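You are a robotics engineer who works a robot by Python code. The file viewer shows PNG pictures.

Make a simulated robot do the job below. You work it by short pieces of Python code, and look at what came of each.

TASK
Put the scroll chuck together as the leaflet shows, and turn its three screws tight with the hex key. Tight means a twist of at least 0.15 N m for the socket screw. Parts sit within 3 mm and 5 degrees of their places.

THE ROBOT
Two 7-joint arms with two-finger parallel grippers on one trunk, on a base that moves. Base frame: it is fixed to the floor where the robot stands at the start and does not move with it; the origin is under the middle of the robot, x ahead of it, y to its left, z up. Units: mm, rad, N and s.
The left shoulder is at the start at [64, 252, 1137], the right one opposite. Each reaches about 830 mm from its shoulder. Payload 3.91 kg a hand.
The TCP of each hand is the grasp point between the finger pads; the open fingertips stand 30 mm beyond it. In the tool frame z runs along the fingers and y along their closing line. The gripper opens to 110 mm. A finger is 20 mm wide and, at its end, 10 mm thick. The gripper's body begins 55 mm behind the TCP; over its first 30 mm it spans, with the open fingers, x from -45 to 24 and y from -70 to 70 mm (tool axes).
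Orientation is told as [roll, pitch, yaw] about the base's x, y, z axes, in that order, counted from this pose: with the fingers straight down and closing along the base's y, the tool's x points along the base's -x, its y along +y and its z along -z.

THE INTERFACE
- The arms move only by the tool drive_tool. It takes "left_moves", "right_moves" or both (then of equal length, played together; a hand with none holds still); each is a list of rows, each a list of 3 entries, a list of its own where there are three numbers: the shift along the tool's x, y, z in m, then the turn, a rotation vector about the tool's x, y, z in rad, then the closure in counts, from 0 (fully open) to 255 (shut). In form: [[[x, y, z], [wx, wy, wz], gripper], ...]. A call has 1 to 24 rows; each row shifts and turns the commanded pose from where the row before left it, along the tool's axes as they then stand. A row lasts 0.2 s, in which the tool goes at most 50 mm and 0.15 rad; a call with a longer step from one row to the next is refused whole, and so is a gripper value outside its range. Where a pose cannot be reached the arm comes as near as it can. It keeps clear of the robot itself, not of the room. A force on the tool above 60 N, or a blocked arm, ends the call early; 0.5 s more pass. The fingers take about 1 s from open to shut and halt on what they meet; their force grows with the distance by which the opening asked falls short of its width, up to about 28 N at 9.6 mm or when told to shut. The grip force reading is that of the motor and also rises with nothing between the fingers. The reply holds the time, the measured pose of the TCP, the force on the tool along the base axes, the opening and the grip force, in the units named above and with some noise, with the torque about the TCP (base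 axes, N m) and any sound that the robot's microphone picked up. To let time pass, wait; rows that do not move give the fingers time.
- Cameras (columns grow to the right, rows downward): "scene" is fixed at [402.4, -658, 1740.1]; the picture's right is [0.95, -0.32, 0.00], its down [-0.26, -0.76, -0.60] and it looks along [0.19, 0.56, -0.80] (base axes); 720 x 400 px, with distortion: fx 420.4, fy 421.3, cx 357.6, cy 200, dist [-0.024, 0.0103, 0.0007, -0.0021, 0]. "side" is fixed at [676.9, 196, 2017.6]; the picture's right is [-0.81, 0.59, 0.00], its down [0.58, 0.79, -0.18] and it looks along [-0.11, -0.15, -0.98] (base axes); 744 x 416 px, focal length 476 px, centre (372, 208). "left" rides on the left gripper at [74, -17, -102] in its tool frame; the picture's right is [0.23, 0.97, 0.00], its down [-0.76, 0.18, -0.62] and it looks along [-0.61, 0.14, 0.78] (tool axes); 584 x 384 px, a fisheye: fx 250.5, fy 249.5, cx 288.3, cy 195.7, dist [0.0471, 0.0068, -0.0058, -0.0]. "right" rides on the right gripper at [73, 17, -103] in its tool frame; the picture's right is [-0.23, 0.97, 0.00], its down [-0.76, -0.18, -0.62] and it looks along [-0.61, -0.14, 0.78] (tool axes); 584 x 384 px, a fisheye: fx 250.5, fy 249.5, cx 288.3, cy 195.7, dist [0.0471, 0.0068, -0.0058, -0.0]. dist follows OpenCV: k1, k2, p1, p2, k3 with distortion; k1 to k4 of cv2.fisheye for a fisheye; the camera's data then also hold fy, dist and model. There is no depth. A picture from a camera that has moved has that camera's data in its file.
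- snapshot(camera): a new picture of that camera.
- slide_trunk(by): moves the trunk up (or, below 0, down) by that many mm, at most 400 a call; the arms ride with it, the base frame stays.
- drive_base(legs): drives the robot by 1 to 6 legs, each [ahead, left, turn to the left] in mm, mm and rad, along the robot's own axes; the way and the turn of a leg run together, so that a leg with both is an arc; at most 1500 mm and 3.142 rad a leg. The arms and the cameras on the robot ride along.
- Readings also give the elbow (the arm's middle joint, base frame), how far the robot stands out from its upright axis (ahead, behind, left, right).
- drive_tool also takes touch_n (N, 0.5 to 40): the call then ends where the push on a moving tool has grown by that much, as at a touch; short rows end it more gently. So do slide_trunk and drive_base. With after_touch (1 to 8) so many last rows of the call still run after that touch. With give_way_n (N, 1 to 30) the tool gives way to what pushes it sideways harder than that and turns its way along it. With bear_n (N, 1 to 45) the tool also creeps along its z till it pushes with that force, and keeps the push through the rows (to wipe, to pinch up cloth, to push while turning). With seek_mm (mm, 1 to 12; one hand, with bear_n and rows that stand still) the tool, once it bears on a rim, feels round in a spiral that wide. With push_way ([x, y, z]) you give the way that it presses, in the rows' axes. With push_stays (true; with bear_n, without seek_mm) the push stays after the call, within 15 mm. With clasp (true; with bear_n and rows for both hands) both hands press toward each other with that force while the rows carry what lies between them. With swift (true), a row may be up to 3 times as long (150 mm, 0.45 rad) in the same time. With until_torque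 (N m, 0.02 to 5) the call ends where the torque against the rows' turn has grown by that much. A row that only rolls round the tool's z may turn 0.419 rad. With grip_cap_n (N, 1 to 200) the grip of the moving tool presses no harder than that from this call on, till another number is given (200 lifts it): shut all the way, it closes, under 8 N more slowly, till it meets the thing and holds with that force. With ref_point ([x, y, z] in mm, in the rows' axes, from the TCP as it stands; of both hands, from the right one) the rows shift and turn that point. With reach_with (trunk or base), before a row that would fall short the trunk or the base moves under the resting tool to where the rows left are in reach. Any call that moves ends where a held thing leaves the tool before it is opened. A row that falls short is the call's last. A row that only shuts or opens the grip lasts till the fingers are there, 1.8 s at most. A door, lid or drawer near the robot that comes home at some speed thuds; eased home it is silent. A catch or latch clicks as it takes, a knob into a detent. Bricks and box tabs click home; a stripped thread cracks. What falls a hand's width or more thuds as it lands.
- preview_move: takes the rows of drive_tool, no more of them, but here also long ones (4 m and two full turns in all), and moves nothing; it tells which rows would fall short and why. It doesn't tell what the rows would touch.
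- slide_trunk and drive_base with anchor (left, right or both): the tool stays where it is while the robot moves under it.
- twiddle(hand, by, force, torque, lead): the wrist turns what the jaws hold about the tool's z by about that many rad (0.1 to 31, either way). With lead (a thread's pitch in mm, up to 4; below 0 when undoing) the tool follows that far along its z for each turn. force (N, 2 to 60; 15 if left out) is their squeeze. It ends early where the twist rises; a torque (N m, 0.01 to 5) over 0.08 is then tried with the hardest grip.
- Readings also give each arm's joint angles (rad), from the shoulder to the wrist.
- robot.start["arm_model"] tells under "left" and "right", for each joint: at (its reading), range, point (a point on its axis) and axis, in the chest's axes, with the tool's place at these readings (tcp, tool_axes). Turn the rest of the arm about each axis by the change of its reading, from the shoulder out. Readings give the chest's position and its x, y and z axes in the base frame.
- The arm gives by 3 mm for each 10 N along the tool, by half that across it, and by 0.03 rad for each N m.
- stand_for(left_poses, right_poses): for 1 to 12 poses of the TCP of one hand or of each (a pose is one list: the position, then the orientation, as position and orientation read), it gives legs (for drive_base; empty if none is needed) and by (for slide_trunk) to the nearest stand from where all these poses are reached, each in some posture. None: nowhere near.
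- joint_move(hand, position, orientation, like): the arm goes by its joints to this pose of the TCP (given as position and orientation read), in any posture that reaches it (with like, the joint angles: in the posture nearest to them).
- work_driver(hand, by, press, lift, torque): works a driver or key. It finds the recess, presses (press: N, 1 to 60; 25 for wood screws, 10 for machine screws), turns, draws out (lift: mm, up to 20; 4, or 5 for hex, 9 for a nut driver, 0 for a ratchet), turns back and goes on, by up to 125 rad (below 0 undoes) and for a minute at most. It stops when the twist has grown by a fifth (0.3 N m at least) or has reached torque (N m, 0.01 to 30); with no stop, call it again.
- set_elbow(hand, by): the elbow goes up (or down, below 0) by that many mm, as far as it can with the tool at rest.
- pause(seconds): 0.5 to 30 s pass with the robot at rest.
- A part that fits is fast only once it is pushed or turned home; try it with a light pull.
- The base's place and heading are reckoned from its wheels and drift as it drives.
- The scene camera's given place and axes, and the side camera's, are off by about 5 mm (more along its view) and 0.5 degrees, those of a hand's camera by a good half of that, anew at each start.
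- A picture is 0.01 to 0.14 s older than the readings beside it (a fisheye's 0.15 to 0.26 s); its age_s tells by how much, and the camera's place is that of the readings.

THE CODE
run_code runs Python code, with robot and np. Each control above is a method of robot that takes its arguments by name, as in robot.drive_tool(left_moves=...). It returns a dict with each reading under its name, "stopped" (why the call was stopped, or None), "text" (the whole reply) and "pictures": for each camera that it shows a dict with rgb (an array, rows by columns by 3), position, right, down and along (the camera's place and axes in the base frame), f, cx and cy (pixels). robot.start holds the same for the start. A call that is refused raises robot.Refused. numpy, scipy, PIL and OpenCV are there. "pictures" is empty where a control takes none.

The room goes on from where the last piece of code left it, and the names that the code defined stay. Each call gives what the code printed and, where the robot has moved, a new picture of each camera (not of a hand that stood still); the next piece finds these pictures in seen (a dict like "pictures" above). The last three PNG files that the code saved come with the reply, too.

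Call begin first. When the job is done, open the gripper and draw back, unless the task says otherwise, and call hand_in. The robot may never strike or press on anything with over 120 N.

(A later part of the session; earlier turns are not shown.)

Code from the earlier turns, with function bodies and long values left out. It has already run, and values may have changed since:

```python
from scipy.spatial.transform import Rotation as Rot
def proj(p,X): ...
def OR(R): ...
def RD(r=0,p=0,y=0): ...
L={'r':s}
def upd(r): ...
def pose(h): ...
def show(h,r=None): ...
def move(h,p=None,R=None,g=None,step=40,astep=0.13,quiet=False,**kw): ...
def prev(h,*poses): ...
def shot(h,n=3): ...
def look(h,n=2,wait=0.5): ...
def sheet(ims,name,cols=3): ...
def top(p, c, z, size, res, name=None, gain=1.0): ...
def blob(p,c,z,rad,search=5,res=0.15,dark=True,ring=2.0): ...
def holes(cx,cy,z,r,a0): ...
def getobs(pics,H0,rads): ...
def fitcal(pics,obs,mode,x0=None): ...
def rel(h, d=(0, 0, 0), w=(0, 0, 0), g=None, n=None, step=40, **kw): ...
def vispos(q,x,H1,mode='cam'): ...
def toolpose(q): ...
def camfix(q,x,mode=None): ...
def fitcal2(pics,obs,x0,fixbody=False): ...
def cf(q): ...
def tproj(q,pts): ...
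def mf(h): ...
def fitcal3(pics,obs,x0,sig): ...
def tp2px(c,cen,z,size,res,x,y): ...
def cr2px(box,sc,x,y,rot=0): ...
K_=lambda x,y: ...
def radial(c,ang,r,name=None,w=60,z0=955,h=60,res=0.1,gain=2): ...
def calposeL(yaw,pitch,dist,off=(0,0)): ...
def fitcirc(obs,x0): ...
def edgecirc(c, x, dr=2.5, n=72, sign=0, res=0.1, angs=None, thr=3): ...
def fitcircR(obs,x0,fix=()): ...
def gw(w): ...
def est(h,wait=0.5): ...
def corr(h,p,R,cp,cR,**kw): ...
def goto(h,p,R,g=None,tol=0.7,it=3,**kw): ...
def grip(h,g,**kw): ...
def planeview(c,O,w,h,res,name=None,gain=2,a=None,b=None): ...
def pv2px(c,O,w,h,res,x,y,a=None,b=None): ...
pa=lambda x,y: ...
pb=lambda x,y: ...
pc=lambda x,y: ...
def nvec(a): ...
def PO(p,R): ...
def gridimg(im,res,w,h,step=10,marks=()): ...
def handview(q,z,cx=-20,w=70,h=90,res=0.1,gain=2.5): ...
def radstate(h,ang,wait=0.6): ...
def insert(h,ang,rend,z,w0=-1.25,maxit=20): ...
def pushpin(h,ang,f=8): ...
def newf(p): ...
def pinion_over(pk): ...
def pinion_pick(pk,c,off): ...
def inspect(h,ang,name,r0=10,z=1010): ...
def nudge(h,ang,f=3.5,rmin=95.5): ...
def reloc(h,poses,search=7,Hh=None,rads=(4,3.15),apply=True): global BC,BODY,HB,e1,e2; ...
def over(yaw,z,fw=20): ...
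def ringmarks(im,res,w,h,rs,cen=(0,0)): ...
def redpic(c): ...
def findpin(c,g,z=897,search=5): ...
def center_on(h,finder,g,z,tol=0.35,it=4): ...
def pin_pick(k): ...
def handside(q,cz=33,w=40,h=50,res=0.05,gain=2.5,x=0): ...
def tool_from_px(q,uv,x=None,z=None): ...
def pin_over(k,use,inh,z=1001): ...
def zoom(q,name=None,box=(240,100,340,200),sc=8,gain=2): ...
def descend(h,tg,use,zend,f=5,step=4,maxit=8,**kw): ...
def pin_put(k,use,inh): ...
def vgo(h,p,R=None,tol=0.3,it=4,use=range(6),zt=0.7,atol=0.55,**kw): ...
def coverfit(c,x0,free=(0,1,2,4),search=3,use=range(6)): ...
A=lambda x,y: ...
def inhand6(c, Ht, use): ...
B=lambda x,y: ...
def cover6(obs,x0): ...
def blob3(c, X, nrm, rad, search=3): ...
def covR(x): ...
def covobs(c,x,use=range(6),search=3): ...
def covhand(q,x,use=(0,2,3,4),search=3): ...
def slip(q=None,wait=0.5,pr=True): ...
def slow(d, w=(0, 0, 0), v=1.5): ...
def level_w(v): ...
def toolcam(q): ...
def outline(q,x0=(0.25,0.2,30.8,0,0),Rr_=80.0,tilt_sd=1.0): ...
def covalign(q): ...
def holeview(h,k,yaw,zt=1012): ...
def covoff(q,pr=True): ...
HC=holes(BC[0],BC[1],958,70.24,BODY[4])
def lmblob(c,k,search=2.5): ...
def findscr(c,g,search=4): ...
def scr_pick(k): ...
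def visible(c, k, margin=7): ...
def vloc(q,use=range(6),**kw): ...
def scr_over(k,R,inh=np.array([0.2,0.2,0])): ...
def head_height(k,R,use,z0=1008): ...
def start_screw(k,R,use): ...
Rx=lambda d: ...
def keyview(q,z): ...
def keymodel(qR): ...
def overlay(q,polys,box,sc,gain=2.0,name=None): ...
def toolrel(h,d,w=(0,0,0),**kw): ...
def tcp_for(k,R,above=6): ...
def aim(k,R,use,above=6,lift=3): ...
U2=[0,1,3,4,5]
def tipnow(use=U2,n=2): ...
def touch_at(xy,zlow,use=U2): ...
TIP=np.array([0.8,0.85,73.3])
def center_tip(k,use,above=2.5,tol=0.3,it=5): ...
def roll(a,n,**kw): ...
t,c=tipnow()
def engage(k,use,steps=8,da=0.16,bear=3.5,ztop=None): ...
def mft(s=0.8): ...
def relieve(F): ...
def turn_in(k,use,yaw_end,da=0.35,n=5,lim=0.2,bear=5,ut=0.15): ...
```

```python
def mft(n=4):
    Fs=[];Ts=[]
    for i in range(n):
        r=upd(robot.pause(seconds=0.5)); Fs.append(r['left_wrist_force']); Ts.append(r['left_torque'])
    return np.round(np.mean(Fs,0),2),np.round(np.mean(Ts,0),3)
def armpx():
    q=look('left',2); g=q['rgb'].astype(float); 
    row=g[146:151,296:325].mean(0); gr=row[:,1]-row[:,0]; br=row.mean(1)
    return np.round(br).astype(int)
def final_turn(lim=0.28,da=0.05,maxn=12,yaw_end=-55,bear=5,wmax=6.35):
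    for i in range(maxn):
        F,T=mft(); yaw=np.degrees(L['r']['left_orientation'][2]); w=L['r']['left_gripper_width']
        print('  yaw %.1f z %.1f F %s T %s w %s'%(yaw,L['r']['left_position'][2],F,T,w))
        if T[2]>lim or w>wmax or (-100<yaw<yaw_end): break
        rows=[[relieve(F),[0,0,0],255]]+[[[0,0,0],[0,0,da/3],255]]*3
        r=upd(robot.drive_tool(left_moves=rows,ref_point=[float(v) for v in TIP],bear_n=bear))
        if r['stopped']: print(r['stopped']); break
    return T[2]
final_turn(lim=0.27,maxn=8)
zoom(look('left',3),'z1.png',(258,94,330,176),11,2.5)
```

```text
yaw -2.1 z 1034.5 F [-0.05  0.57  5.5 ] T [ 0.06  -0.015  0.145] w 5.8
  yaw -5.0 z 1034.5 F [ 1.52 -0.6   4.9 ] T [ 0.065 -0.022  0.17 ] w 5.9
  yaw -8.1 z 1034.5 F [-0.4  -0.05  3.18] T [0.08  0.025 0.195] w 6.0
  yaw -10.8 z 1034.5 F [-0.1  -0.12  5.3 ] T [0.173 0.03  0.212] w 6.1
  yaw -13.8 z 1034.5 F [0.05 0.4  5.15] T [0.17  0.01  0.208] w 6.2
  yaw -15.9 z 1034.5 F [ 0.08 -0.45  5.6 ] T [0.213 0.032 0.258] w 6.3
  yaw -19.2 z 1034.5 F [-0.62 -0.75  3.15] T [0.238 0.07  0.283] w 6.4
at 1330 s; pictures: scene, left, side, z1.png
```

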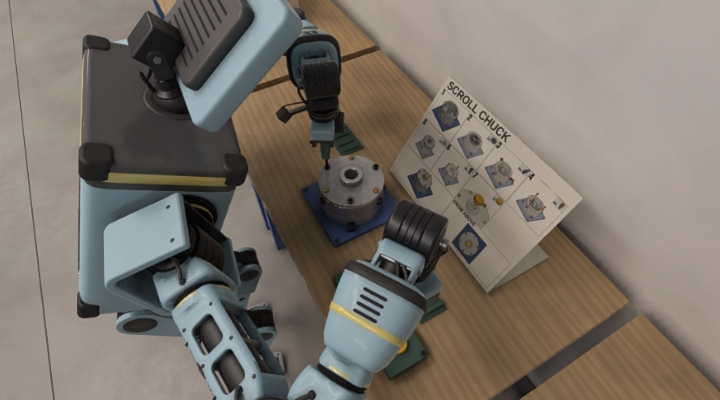

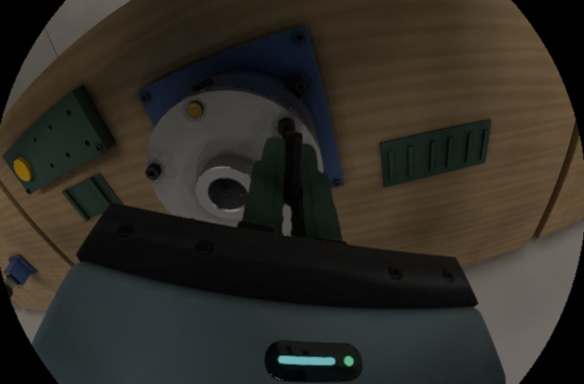

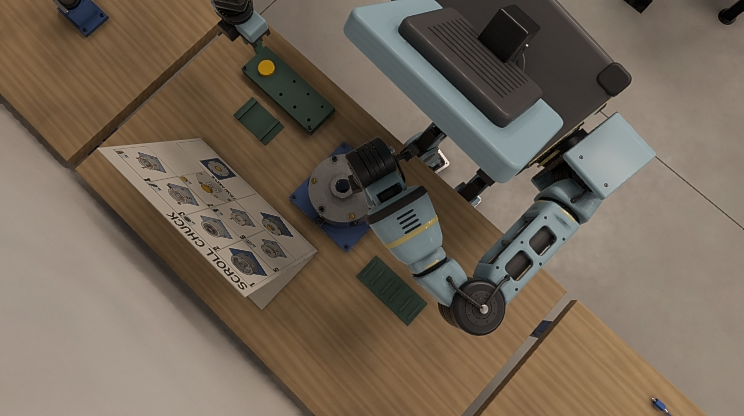

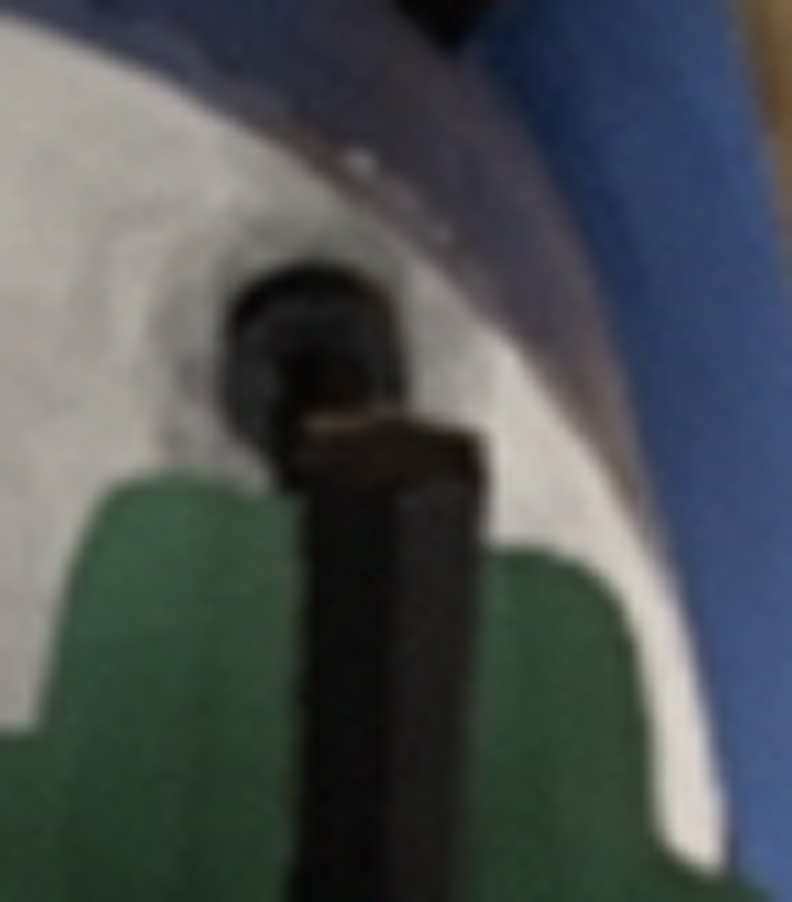

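```python
def unwind():
    for i in range(8):
        F,T=mft(2); print('  yaw %.1f F %s T %s w %s'%(np.degrees(L['r']['left_orientation'][2]),F,T,L['r']['left_gripper_width']))
        if T[2]<0.04: break
        a=float(np.clip(T[2]*0.4,0.025,0.08))
        upd(robot.drive_tool(left_moves=[[relieve(F),[0,0,0],255]]+[[[0,0,0],[0,0,-a/2],255]]*2,ref_point=[float(v) for v in TIP]))
def liftout(d=12):
    r=toolrel('left',(0,0,-d),n=8,touch_n=12); print('lift',r['stopped']); show('left')
unwind(); liftout()
q=look('left',3); zoom(q,'z1.png',(258,94,330,176),11,2.5)
```

```text
yaw -19.2 F [0.15 0.35 3.45] T [0.24  0.055 0.215] w 6.4
  yaw -15.0 F [ 1.2  -0.5   3.45] T [0.1   0.005 0.14 ] w 5.8
  yaw -11.7 F [ 2.6  -0.6   3.25] T [ 0.    -0.04   0.105] w 5.5
  yaw -9.6 F [ 0.15 -0.6   3.35] T [-0.04   0.025  0.04 ] w 5.5
  yaw -8.1 F [-1.3  0.8  3.3] T [0.055 0.08  0.02 ] w 5.8
lift None
left t 1340.3 pos [ 546.1   12.3 1044.7] ori [ 0.2  0.7 -8.1] F [0.1, 0.9, 0.1] T [0.0, -0.02, -0.02] w 5.8 gf 28.2 stop None
at 1341 s; pictures: scene, left, side, z1.png
```

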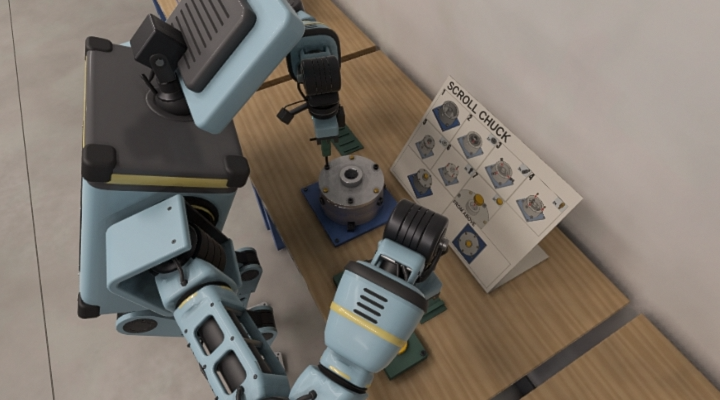

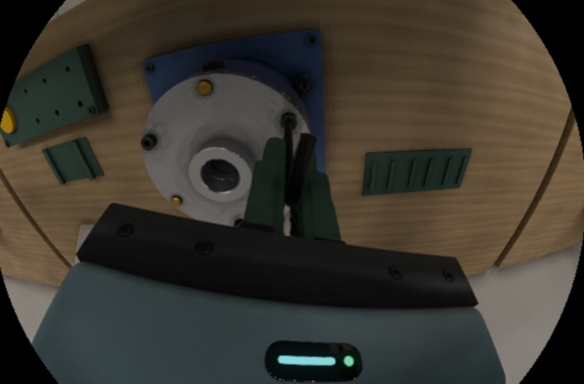

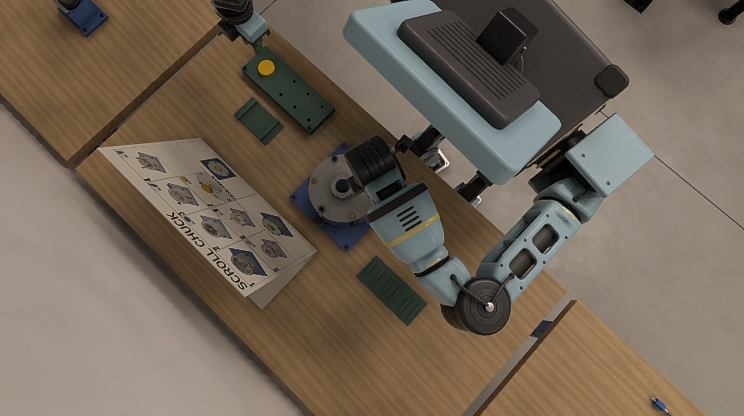

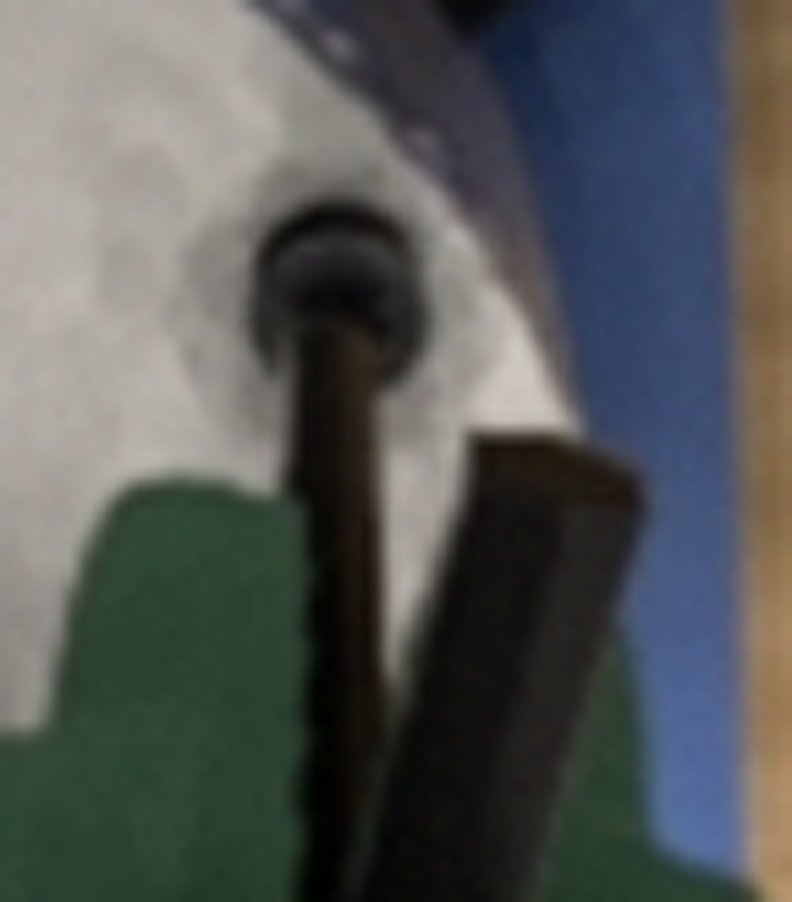

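```python
HC[2,2]=966.1
from scipy.ndimage import map_coordinates
def tippx(q):
    g=q['rgb'].astype(float).mean(2)
    # lateral centre on rows 126..131, front edge along that column
    xs=np.arange(280,297,0.1); cs=[]
    for y in (126,128,130):
        p=map_coordinates(g,[np.full_like(xs,y),xs],order=1); lo=p.min(); i=p.argmin()
        l=np.where(p[:i]>(lo+p[:12].mean())/2)[0][-1]; r_=i+np.where(p[i:]>(lo+p[-12:].mean())/2)[0][0]
        cs.append(((xs[l]+xs[r_])/2,xs[r_]-xs[l]))
    cx,w=np.mean(cs,0); ys=np.arange(113,130,0.1)
    p=np.mean([map_coordinates(g,[ys,np.full_like(ys,cx+d)],order=1) for d in(-1,0,1)],0)
    th=(p[:20].mean()+p[-30:].mean())/2; ye=ys[np.where(p>th)[0][-1]]
    return round(cx,2),round(ye,2),round(w,2)
rel('left',(0,0,25),n=3)
move('left',(620,-5,1070),RD(0,0,10.7),step=15)
move('left',(645,-18,1050),RD(0,0,10.7),step=15)
q=look('left',4); print(tippx(q)); c=vloc(q); 
for T_ in ([0.8,0.85,73.3],[-0.65,0.7,73.3]):
    print(proj(c,c['cp']+c['cR']@np.array(T_)),proj(c,c['cp']+c['cR']@(np.array(T_)+[3.3,0,0])))
zoom(q,'z1.png',(258,94,330,176),11,2.5)
```

```text
left t 1343.2 pos [ 620.4   -5.5 1069.9] ori [-0.1  0.1 11. ] F [0.6, -0.6, -1.3] T [-0.01, -0.02, -0.04] w 5.8 gf 27.9 stop None
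left t 1344.2 pos [ 645.1  -16.8 1051.6] ori [ 0.3 -0.1 10.5] F [0.7, 0.5, 0.4] T [0.04, -0.03, -0.02] w 5.8 gf 27.9 stop None
(np.float64(287.83), np.float64(122.9), np.float64(7.4))
  vloc [ 645.02  -17.41 1051.25] d [ 0.39 -0.3  -0.01] lm [(1, 67), (2, 14), (5, 72)] res 0.64 ori [ 0.22 -0.01 10.55]
[288.674 125.612] [289.715 121.636]
[288.027 127.299] [289.058 123.347]
at 1345 s; pictures: scene, left, side, z1.png
```

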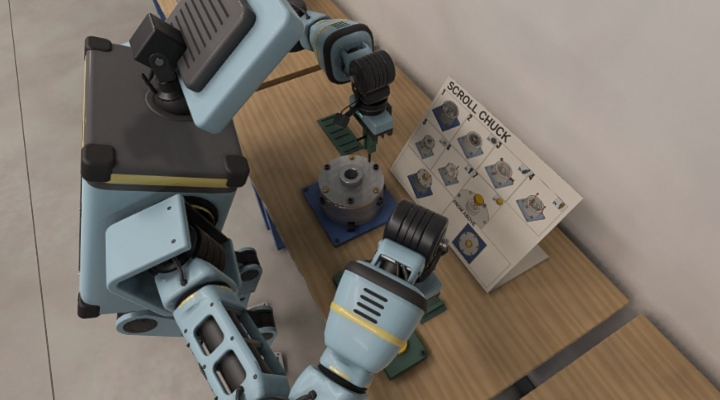

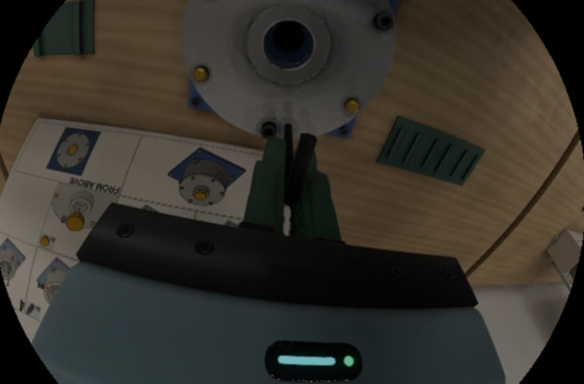

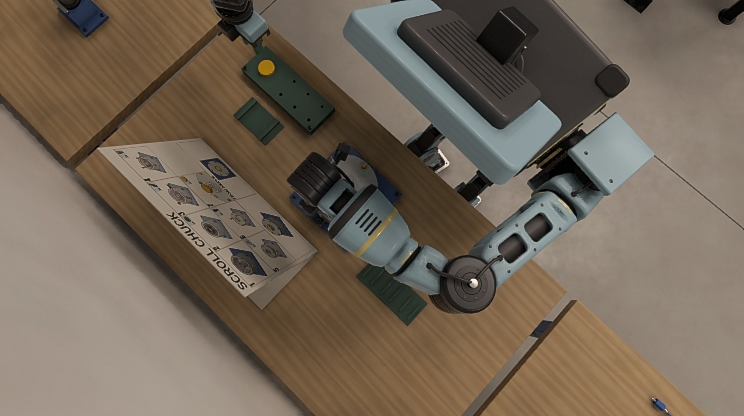

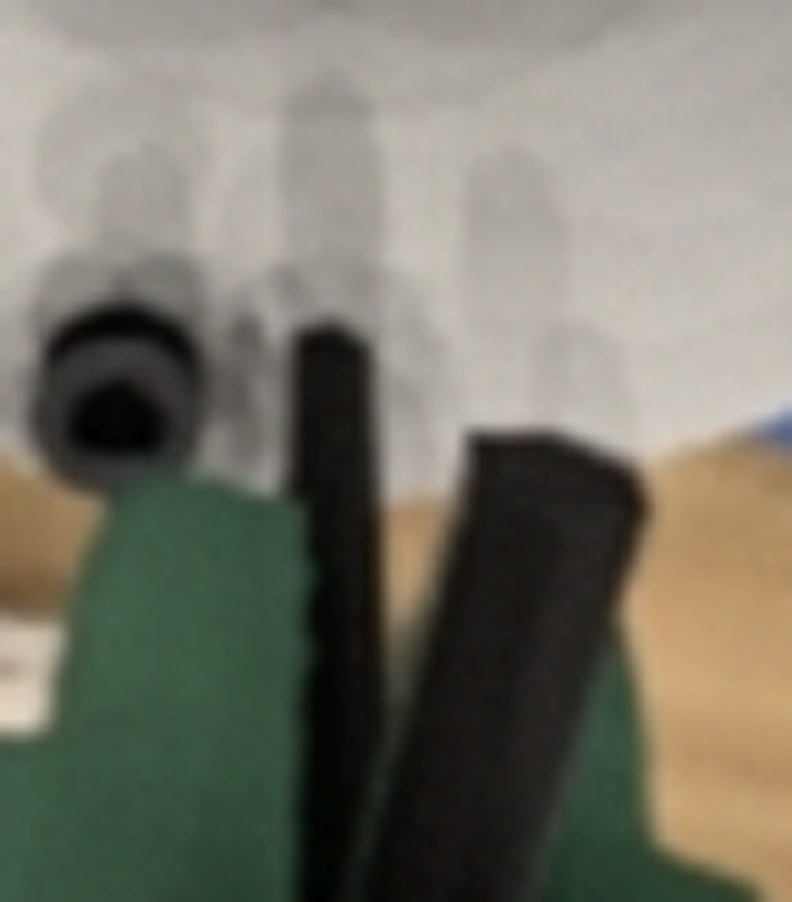

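```python
TIP=np.array([-0.4,0.5,73.3])
s=seen['side']
for uv in ((100,147),(247,296)):
    d=np.array(s['along'])+np.array(s['right'])*(uv[0]-s['cx'])/s['f']+np.array(s['down'])*(uv[1]-s['cy'])/s['f']
    P=np.array(s['position']); print(np.round(P+d*(1124-P[2])/d[2]))
U0=[1,2,3,4,5]
t,c=center_tip(0,U0,above=6,tol=0.4)
zoom(look('left',3),'z1.png',(258,94,330,176),11,2.5)
prev('left',*[(c['cp'],RD(0,0,y)) for y in (70,130,190,130,70,10,-50)])
```

```text
[ 935. -351. 1124.]
[ 862.   59. 1124.]
tip [659.5  -28.1  975.27] err [ 0.58 -0.11  0.02] ori [ 0.2 -0.  10.5]
every row is in reach
at 1352 s; pictures: scene, left, side, z1.png
```

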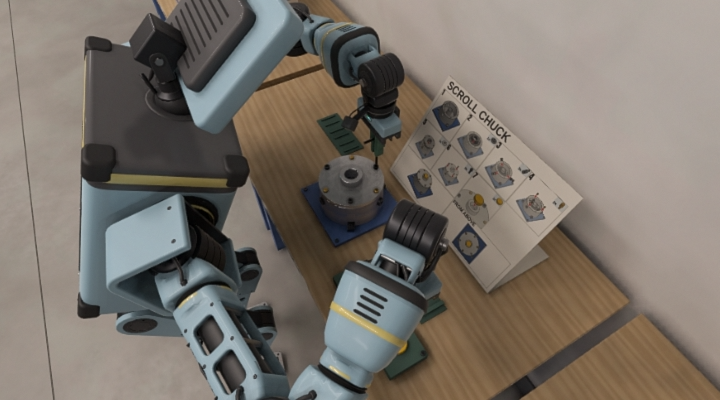

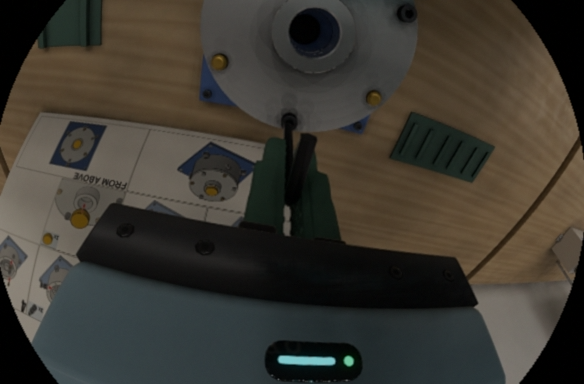

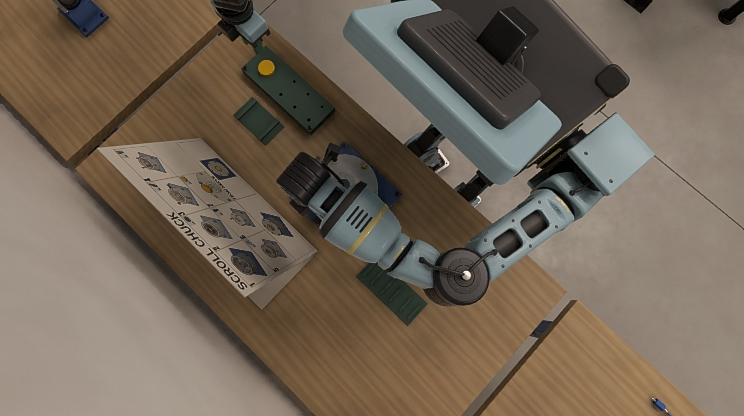

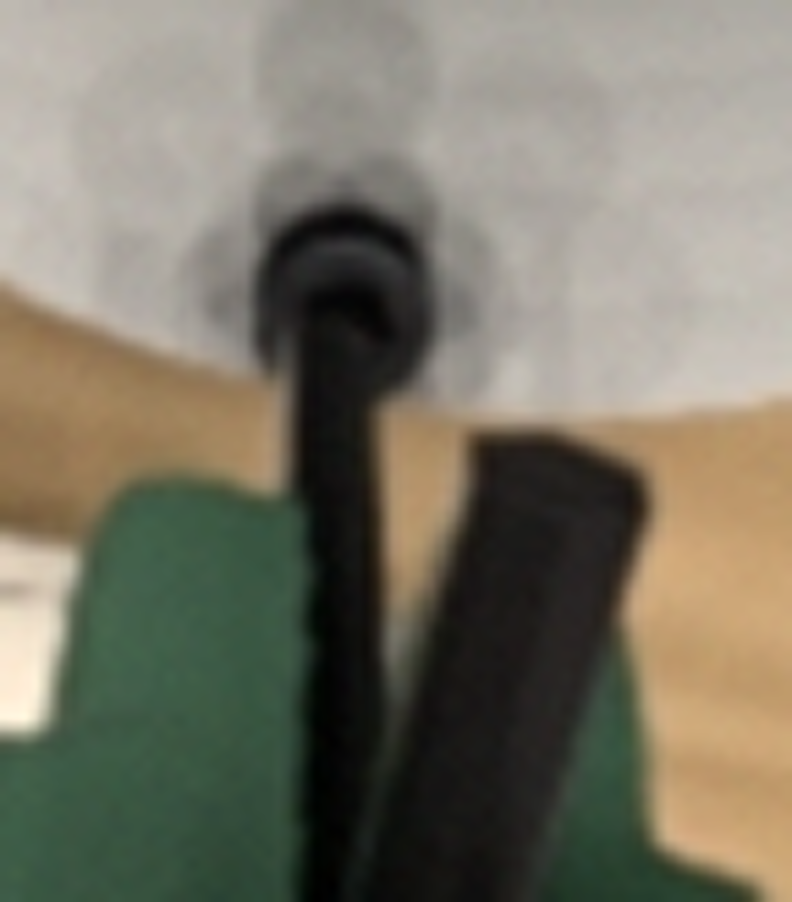

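```python
def wd(by=16,tq=0.22):
    r=upd(robot.work_driver(hand='left',by=by,press=9,lift=5,torque=tq))
    print(r['text'][r['text'].find('turned'):]); show('left'); return r
r=wd()
q=look('left',3); zoom(q,'z1.png',(258,94,330,176),11,2.5); print(tipnow(U0)[0])
```

```text
turned: 0.0
stopped: the bit has found no recess
left t 1414.2 pos [ 655.3  -28.5 1042.8] ori [  0.8  -2.1 131.7] F [0.0, -0.4, -0.1] T [0.0, -0.03, 0.01] w 5.8 gf 27.6 stop the bit has found no recess
[651.801 -26.574 969.462]
at 1415 s; pictures: scene, left, side, z1.png
```

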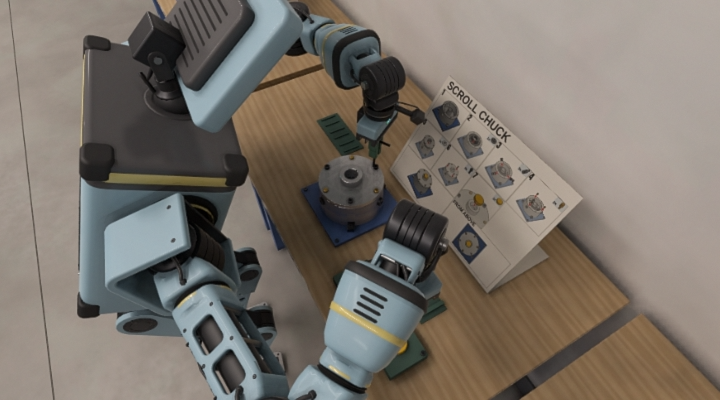

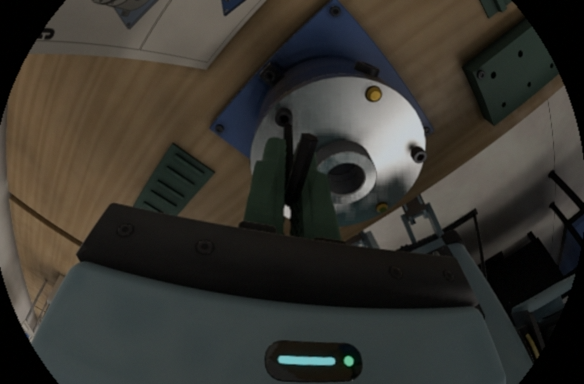

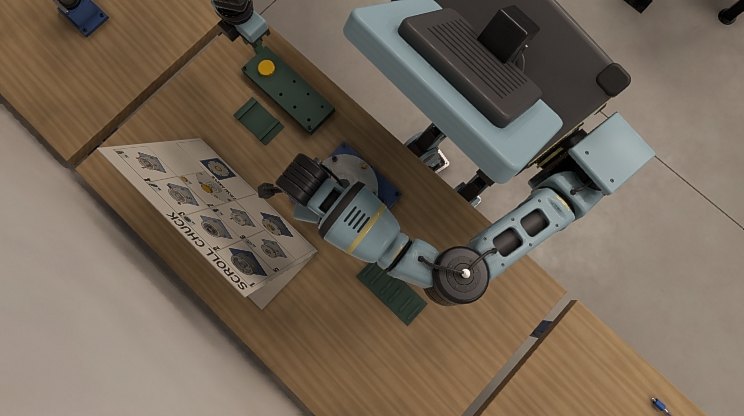

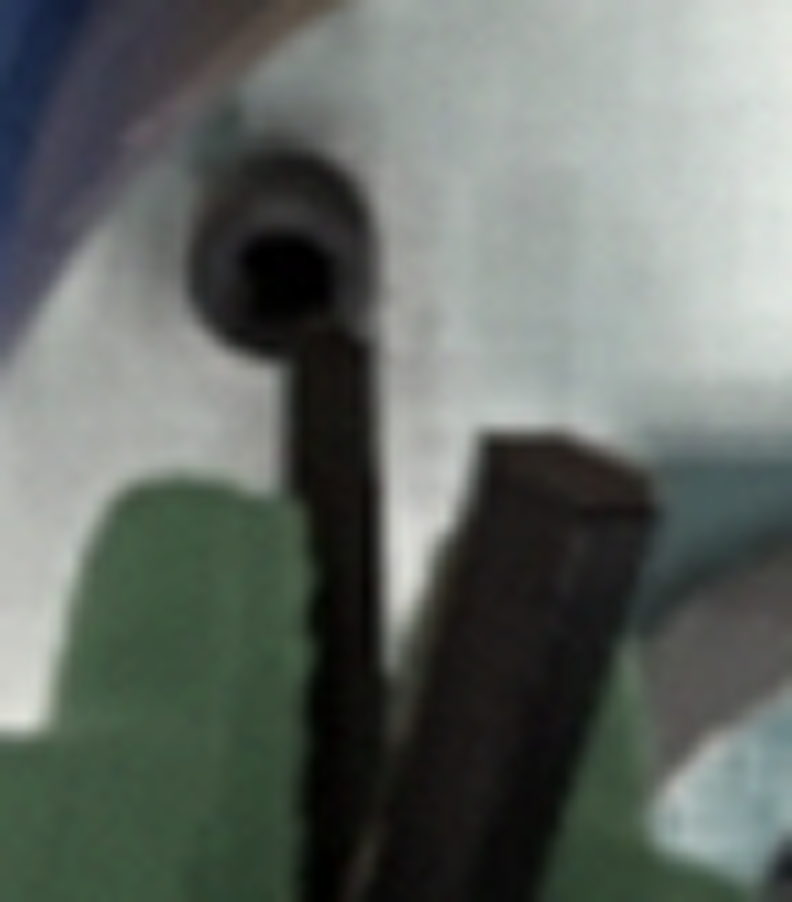

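```python
def yawL():
    y=np.degrees(L['r']['left_orientation'][2]); return y+360 if y<-100 else y
def set_over(k,use,yaw,above=7):
    p,R=pose('left'); tz=p[2]-73.3
    if tz<HC[k][2]+above: rel('left',(0,0,HC[k][2]+above-tz),n=3)
    y0=yawL(); n=max(1,int(np.ceil(abs(yaw-y0)/80)))
    for y in np.linspace(y0,yaw,n+1)[1:]:
        Rt=RD(0,0,y); move('left',HC[k]+[0,0,above+1]-Rt@TIP,Rt,quiet=True,astep=0.14)
    c=vloc(look('left',2),use,verbose=False); w=Rot.from_matrix(RD(0,0,yawL())@c['cR'].T).as_rotvec(); w[2]=0
    if np.linalg.norm(w)>np.radians(0.6): rel('left',(0,0,0),w*0.8,n=2)
    return center_tip(k,use,above=2.2)
def turn_in(k,use,yaw_end,da=0.35,n=4,lim=0.1,bear=4,ut=0.15):
    for it in range(22):
        F,T=mft(1); yaw=yawL()
        if T[2]>lim-0.03: F,T=mft(3)
        print('  yaw %.1f z %.1f F %s T %s w %s'%(yaw,L['r']['left_position'][2],F,T,L['r']['left_gripper_width']))
        if T[2]>lim: print('SEAT'); return True
        a=min(da,np.radians(yaw-yaw_end))
        if a<0.03: return False
        rows=[[relieve(F),[0,0,0],255]]+[[[0,0,0],[0,0,a/n],255]]*n
        r=upd(robot.drive_tool(left_moves=rows,ref_point=[float(v) for v in TIP],bear_n=bear,until_torque=ut))
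        if r['stopped']: print('  stop',r['stopped'],r['left_torque'])
    return False
set_over(0,U0,190)
r=roll(0.0,4,bear_n=3)
ok=engage(0,U0,steps=10,da=0.14,ztop=969.0); show('left')
zoom(look('left',3),'z1.png',(258,94,330,176),11,2.5)
```

```text
tip [659.32 -27.96 971.13] err [ 0.41  0.03 -0.32] ori [  -0.    -0.1 -169.9]
  roll 0.0 yaw -169.9 pos [661.2, -27.3, 1042.0] F [-0.4, 0.0, 5.3] T [0.0, 0.0, -0.03] w 5.8 | None
0 tip [659.71 -28.11 968.54] err [ 0.8  -0.12] F [-0.55  0.01  4.87]
1 tip [659.5  -27.97 968.17] err [0.58 0.02] F [-0.09 -0.35  4.53]
2 tip [658.72 -27.72 967.87] err [-0.2   0.27] F [0.08 0.34 2.28]
3 tip [658.64 -27.86 967.95] err [-0.27  0.13] F [0.7  1.33 4.84]
4 tip [658.05 -27.82 965.74] err [-0.87  0.17] F [-1.36  0.71 -0.3 ]
IN
left t 1433.7 pos [ 659.1  -28.5 1038.2] ori [  0.2  -0.2 157.9] F [-2.0, 0.5, 0.0] T [0.1, 0.12, 0.0] w 5.8 gf 27.5 stop None
at 1434 s; pictures: scene, left, side, z1.png
```

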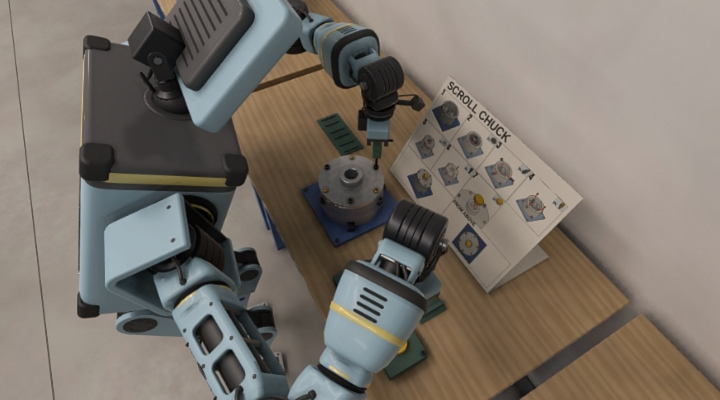

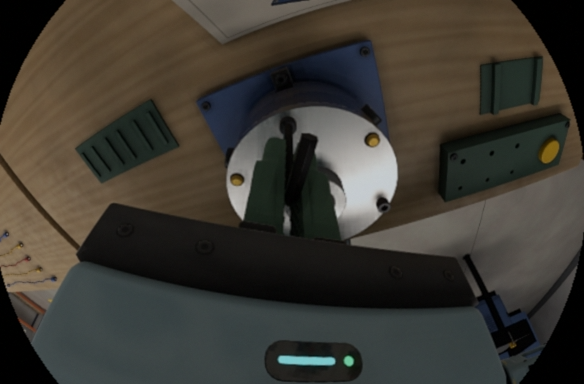

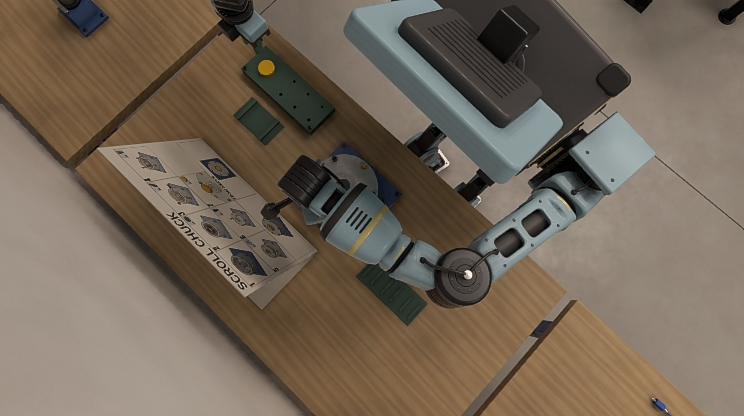

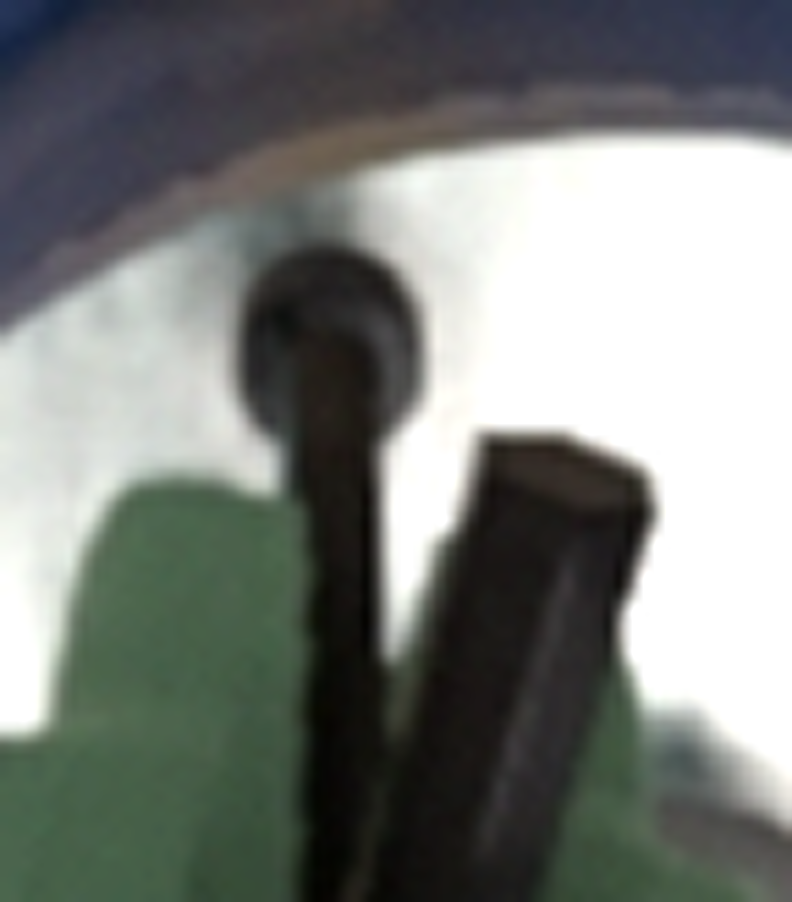

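```python
seat=turn_in(0,U0,-50)
print(tipnow(U0)[0])
zoom(look('left',3),'z1.png',(258,94,330,176),11,2.5)
```

```text
yaw 157.9 z 1038.2 F [-2.6  1.  -0.9] T [ 0.05  0.1  -0.01] w 5.8
  yaw 137.6 z 1036.7 F [-1.2  0.8  4.1] T [ 0.03  0.03 -0.01] w 5.8
  yaw 117.8 z 1036.6 F [-0.6  0.   3.2] T [0.04 0.03 0.01] w 5.8
  yaw 97.6 z 1036.5 F [0.  2.  3.8] T [0.1  0.05 0.  ] w 5.8
  yaw 77.9 z 1036.4 F [-1.   0.2  2.8] T [ 0.06  0.06 -0.03] w 5.8
  yaw 57.7 z 1036.4 F [0.9 0.1 3.2] T [ 0.   -0.04  0.01] w 5.8
  yaw 37.6 z 1036.3 F [1.7 1.5 3.7] T [ 0.08 -0.05 -0.01] w 5.8
  yaw 17.6 z 1036.3 F [1.6 0.  3.2] T [ 0.01 -0.05  0.02] w 5.8
  yaw -2.4 z 1036.2 F [-0.1  0.   3.7] T [-0.01  0.    0.  ] w 5.8
  yaw -22.7 z 1037.1 F [-0.1 -0.2  3. ] T [0.08 0.04 0.02] w 5.8
  yaw -42.6 z 1037.0 F [-0.4 -0.2  5.8] T [0.   0.04 0.  ] w 5.8
  yaw -50.2 z 1037.0 F [ 1.2 -1.   3.3] T [-0.08 -0.05  0.03] w 5.8
[659.479 -28.108 962.923]
at 1457 s; pictures: scene, left, side, z1.png
```

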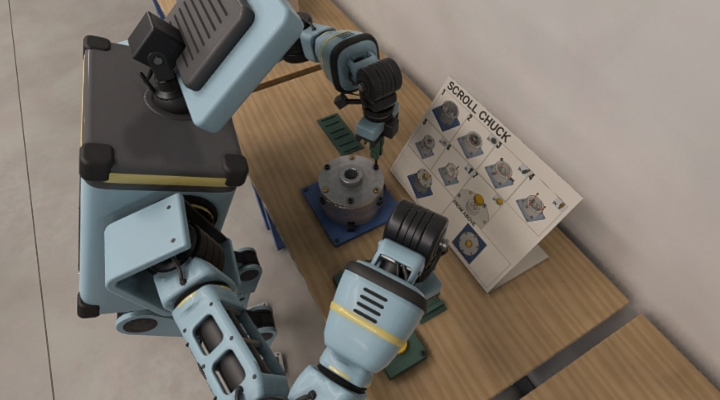

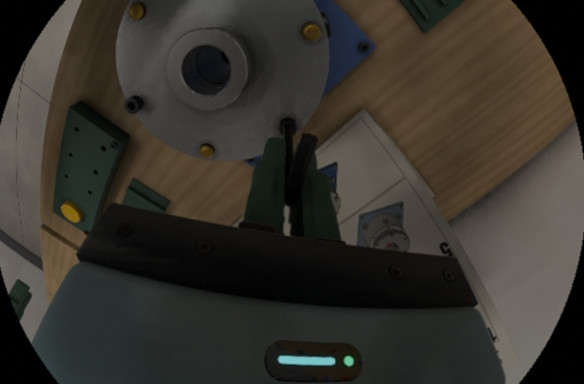

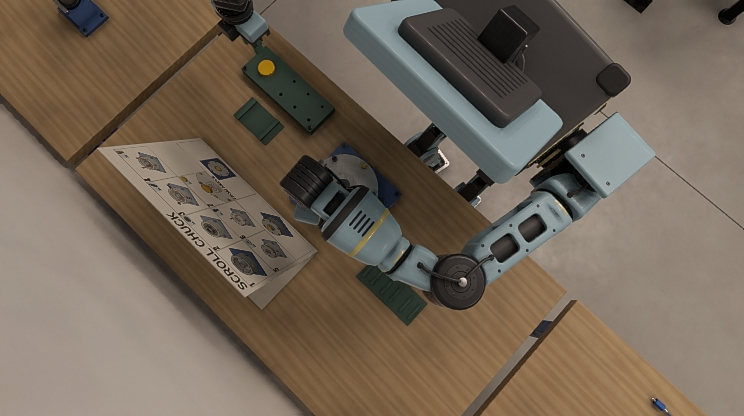

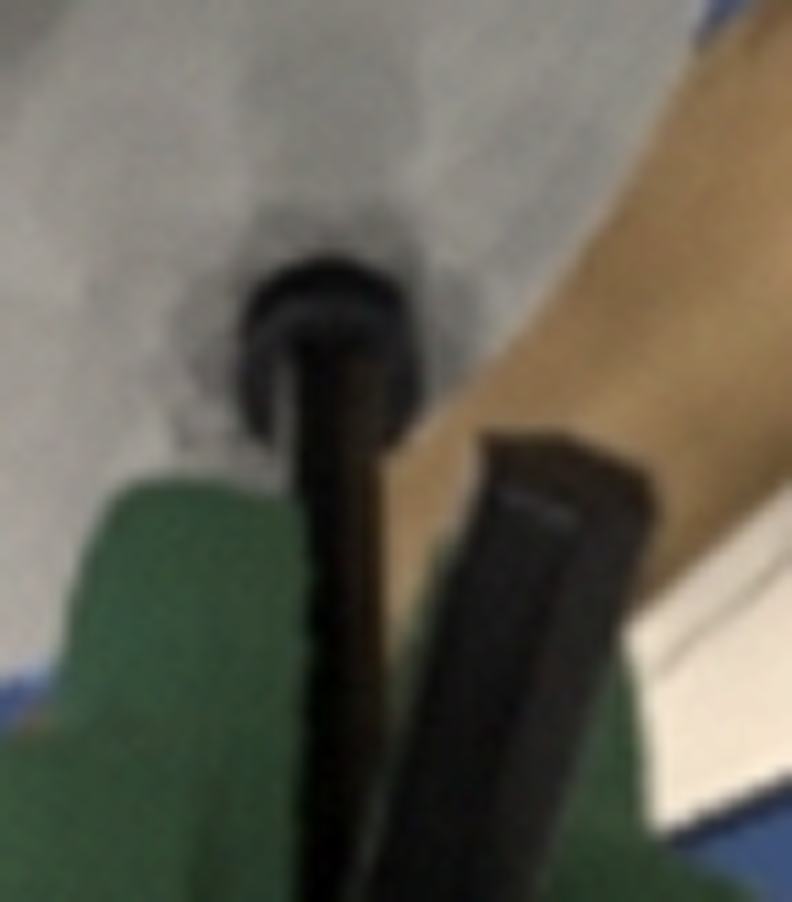

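```python
def stroke(k,use,yaw0=198,yaw_end=-50):
    t,c=tipnow(use); HC[k,2]=t[2]+5.1
    liftout(11)
    set_over(k,use,yaw0)
    roll(0.0,4,bear_n=3)
    ok=engage(k,use,steps=12,da=0.12,ztop=HC[k,2])
    if not ok: print('NOT IN'); return None
    seat=turn_in(k,use,yaw_end,da=0.45,n=5); print('tip',np.round(tipnow(use)[0],2)); return seat
for i in range(2):
    seat=stroke(0,U0)
    if seat is not False: break
zoom(look('left',3),'z1.png',(258,94,330,176),11,2.5)
```

```text
lift None
left t 1459.4 pos [ 658.9  -27.8 1045.4] ori [ -0.2  -0.2 -49.8] F [-0.5, -1.3, -0.7] T [-0.03, 0.02, -0.05] w 5.8 gf 27.7 stop None
tip [658.5  -26.99 970.27] err [-0.42  1.   -0.  ] ori [   0.1   -0.  -161.7]
  roll 0.0 yaw -161.6 pos [659.7, -26.4, 1041.2] F [-0.2, -0.9, 3.7] T [0.03, -0.02, -0.01] w 5.8 | None
0 tip [658.83 -27.17 967.29] err [-0.08  0.82] F [-0.03  0.2   4.31]
1 tip [658.67 -28.27 963.71] err [-0.25 -0.28] F [-1.97  0.5   0.31]
IN
  yaw 191.4 z 1036.7 F [-2.3  0.7 -0.1] T [ 0.05  0.11 -0.02] w 5.8
  yaw 165.2 z 1036.2 F [-0.9  0.9  3.8] T [0.01 0.03 0.03] w 5.8
  yaw 139.4 z 1036.1 F [-0.5  0.9  4.4] T [ 0.02  0.03 -0.01] w 5.8
  yaw 113.7 z 1036.0 F [-0.2  0.4  4. ] T [ 0.01 -0.03  0.02] w 5.8
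  yaw 87.9 z 1035.9 F [0.5 0.3 4.1] T [ 0.06 -0.03  0.03] w 5.8
  yaw 62.3 z 1035.9 F [0.5 0.3 4.2] T [ 0.04 -0.02 -0.01] w 5.8
  yaw 36.6 z 1035.8 F [2.4 0.9 2.7] T [ 0.08 -0.11  0.05] w 5.8
  yaw 10.5 z 1035.7 F [1.2 0.8 4.1] T [ 0.01 -0.02  0.02] w 5.8
  yaw -15.4 z 1034.5 F [0.2 0.4 3.4] T [ 0.   -0.04  0.02] w 5.8
  yaw -40.9 z 1034.4 F [ 1.8 -1.5  4.9] T [ 0.02 -0.05  0.03] w 5.8
  yaw -50.4 z 1034.4 F [1.1 0.2 2.5] T [-0.01 -0.01 -0.02] w 5.8
tip [659.28 -27.86 962.24]
lift None
left t 1503.6 pos [ 658.7  -28.4 1045.9] ori [  0.1   0.1 -50.1] F [0.7, 0.5, -0.5] T [0.01, 0.01, -0.02] w 5.8 gf 28.2 stop None
tip [658.94 -27.84 969.66] err [0.02 0.15 0.1 ] ori [  -0.     0.2 -162.2]
  roll 0.0 yaw -161.7 pos [658.8, -28.0, 1038.7] F [-0.1, 0.0, 4.3] T [-0.01, 0.03, -0.03] w 5.8 | None
0 tip [658.21 -28.22 964.78] err [-0.71 -0.23] F [-0.51  0.29  2.75]
IN
  yaw 198.3 z 1037.7 F [-0.2  0.7  2.3] T [ 0.    0.04 -0.01] w 5.8
  yaw 172.5 z 1034.6 F [ 0.5 -0.5  2.3] T [-0.02 -0.02  0.03] w 5.8
  yaw 146.5 z 1034.4 F [-0.3  1.3  2.4] T [ 0.02  0.08 -0.01] w 5.8
  yaw 120.6 z 1034.3 F [-1.3  0.1  2.6] T [-0.01  0.08  0.03] w 5.8
  yaw 95.0 z 1034.2 F [-0.3 -0.2  3.2] T [-0.03  0.03  0.03] w 5.8
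  yaw 68.9 z 1034.2 F [-0.1  1.5  2.8] T [ 0.08 -0.03  0.  ] w 5.8
  yaw 43.2 z 1034.1 F [-0.7  0.6  3.9] T [0.01 0.   0.02] w 5.8
  yaw 17.4 z 1035.2 F [ 2.  -0.1  3.3] T [-0.01 -0.12  0.05] w 5.8
  yaw -8.4 z 1035.1 F [ 0.6 -0.1  2.7] T [-0.02 -0.04 -0.01] w 5.8
  yaw -34.3 z 1035.0 F [-0.3 -0.7  2.3] T [ 0.   -0.01  0.03] w 5.8
  yaw -50.0 z 1034.9 F [ 2.6 -1.8  6.1] T [-0.04 -0.1   0.03] w 5.8
tip [659.36 -28.04 961.38]
at 1542 s; pictures: scene, side, z1.png
```

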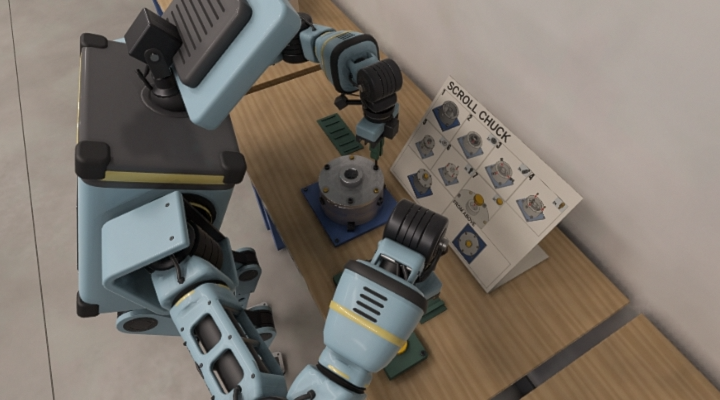

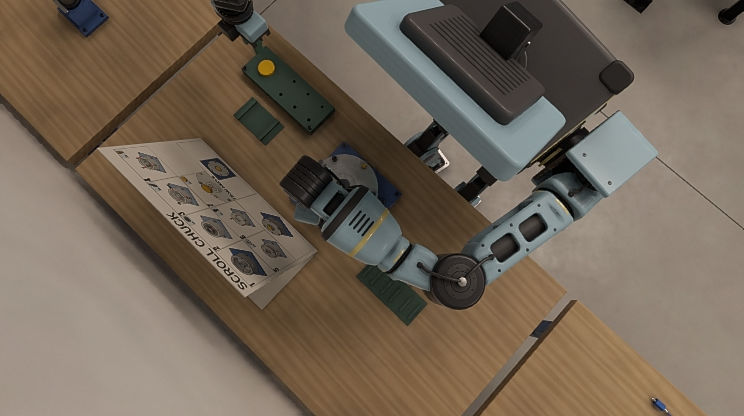

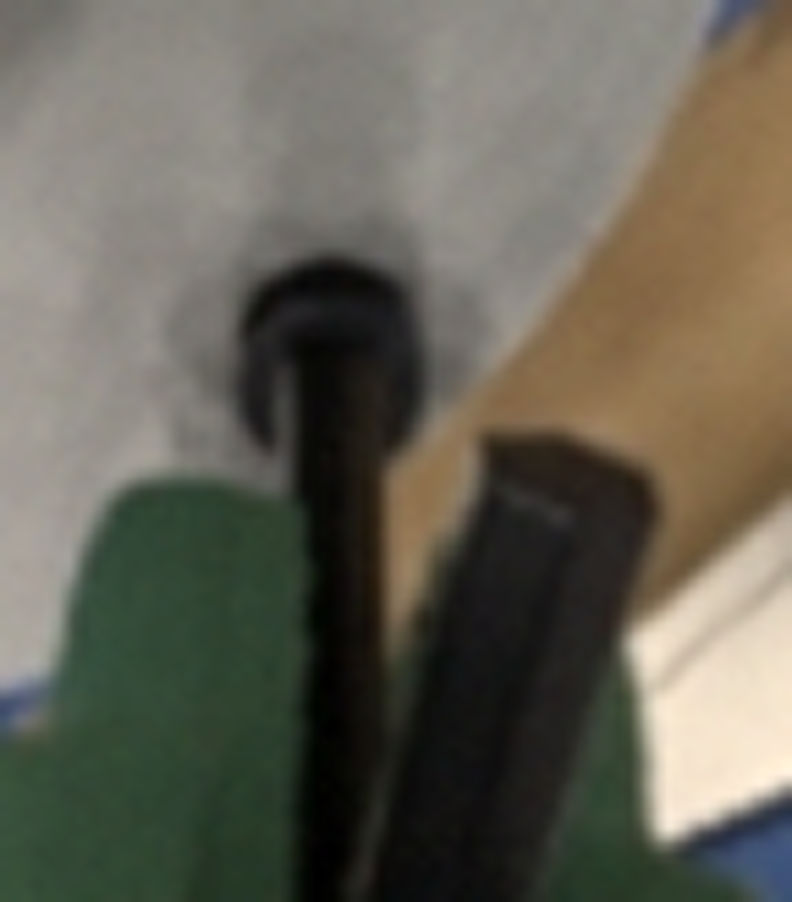

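```python
seat=stroke(0,U0)
zoom(look('left',3),'z1.png',(258,94,330,176),11,2.5)
```

```text
lift None
left t 1544.7 pos [ 659.   -27.  1043.6] ori [ -0.1   0.  -49.9] F [-0.1, 0.2, -0.1] T [0.0, 0.02, 0.0] w 5.8 gf 28.2 stop None
tip [658.81 -27.61 968.32] err [-0.11  0.38 -0.33] ori [   0.2    0.  -162.1]
  roll 0.0 yaw -162.1 pos [658.4, -27.6, 1038.2] F [0.7, -0.6, 3.7] T [-0.05, -0.04, 0.01] w 5.8 | None
0 tip [658.46 -28.13 964.53] err [-0.46 -0.14] F [ 0.67 -0.21  2.49]
IN
  yaw 197.9 z 1037.7 F [ 0.8 -1.2  2.9] T [-0.08 -0.06 -0.01] w 5.8
  yaw 172.0 z 1035.0 F [0.7 0.5 3.1] T [-0.01 -0.07  0.04] w 5.8
  yaw 146.3 z 1034.9 F [-0.1  0.3  4.6] T [ 0.   -0.04 -0.01] w 5.8
  yaw 120.8 z 1034.9 F [0.57 0.1  2.63] T [-0.057 -0.02   0.083] w 5.5
  stop stopped in row 5 (left hand): the torque grew by the amount asked; the commanded pose is now the measured one [0.01, 0.02, 0.04]
  yaw 105.4 z 1034.9 F [0.1  0.13 0.1 ] T [-0.027  0.023  0.087] w 5.5
  stop stopped in row 3 (left hand): the torque grew by the amount asked; the commanded pose is now the measured one [-0.02, -0.06, -0.03]
  yaw 102.7 z 1034.8 F [ 0.5 -0.2  0.5] T [ 0.01 -0.04 -0.01] w 5.5
  stop stopped in row 4 (left hand): the torque grew by the amount asked; the commanded pose is now the measured one [0.0, 0.01, 0.0]
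  yaw 99.2 z 1034.8 F [-0.7  0.1 -1.1] T [ 0.01 -0.06  0.01] w 5.5
  stop stopped in row 3 (left hand): the torque grew by the amount asked; the commanded pose is now the measured one [0.0, -0.05, 0.02]
  yaw 96.7 z 1034.8 F [ 0.1 -0.1 -0.4] T [ 0.02 -0.03 -0.06] w 5.5
  stop stopped in row 3 (left hand): the torque grew by the amount asked; the commanded pose is now the measured one [-0.03, -0.01, 0.04]
  yaw 94.5 z 1034.7 F [ 0.2  0.1 -0.6] T [-0.01 -0.01  0.07] w 5.5
  stop stopped in row 3 (left hand): the torque grew by the amount asked; the commanded pose is now the measured one [0.01, -0.03, 0.09]
  yaw 92.6 z 1034.7 F [0.5  0.33 0.13] T [-0.013  0.02   0.09 ] w 5.5
  stop stopped in row 3 (left hand): the torque grew by the amount asked; the commanded pose is now the measured one [-0.01, 0.0, 0.1]
  yaw 90.4 z 1034.6 F [-0.5   0.83  0.3 ] T [-0.04  0.02  0.13] w 5.6
SEAT
tip [658.01 -28.38 960.74]
at 1588 s; pictures: scene, left, side, z1.png
```

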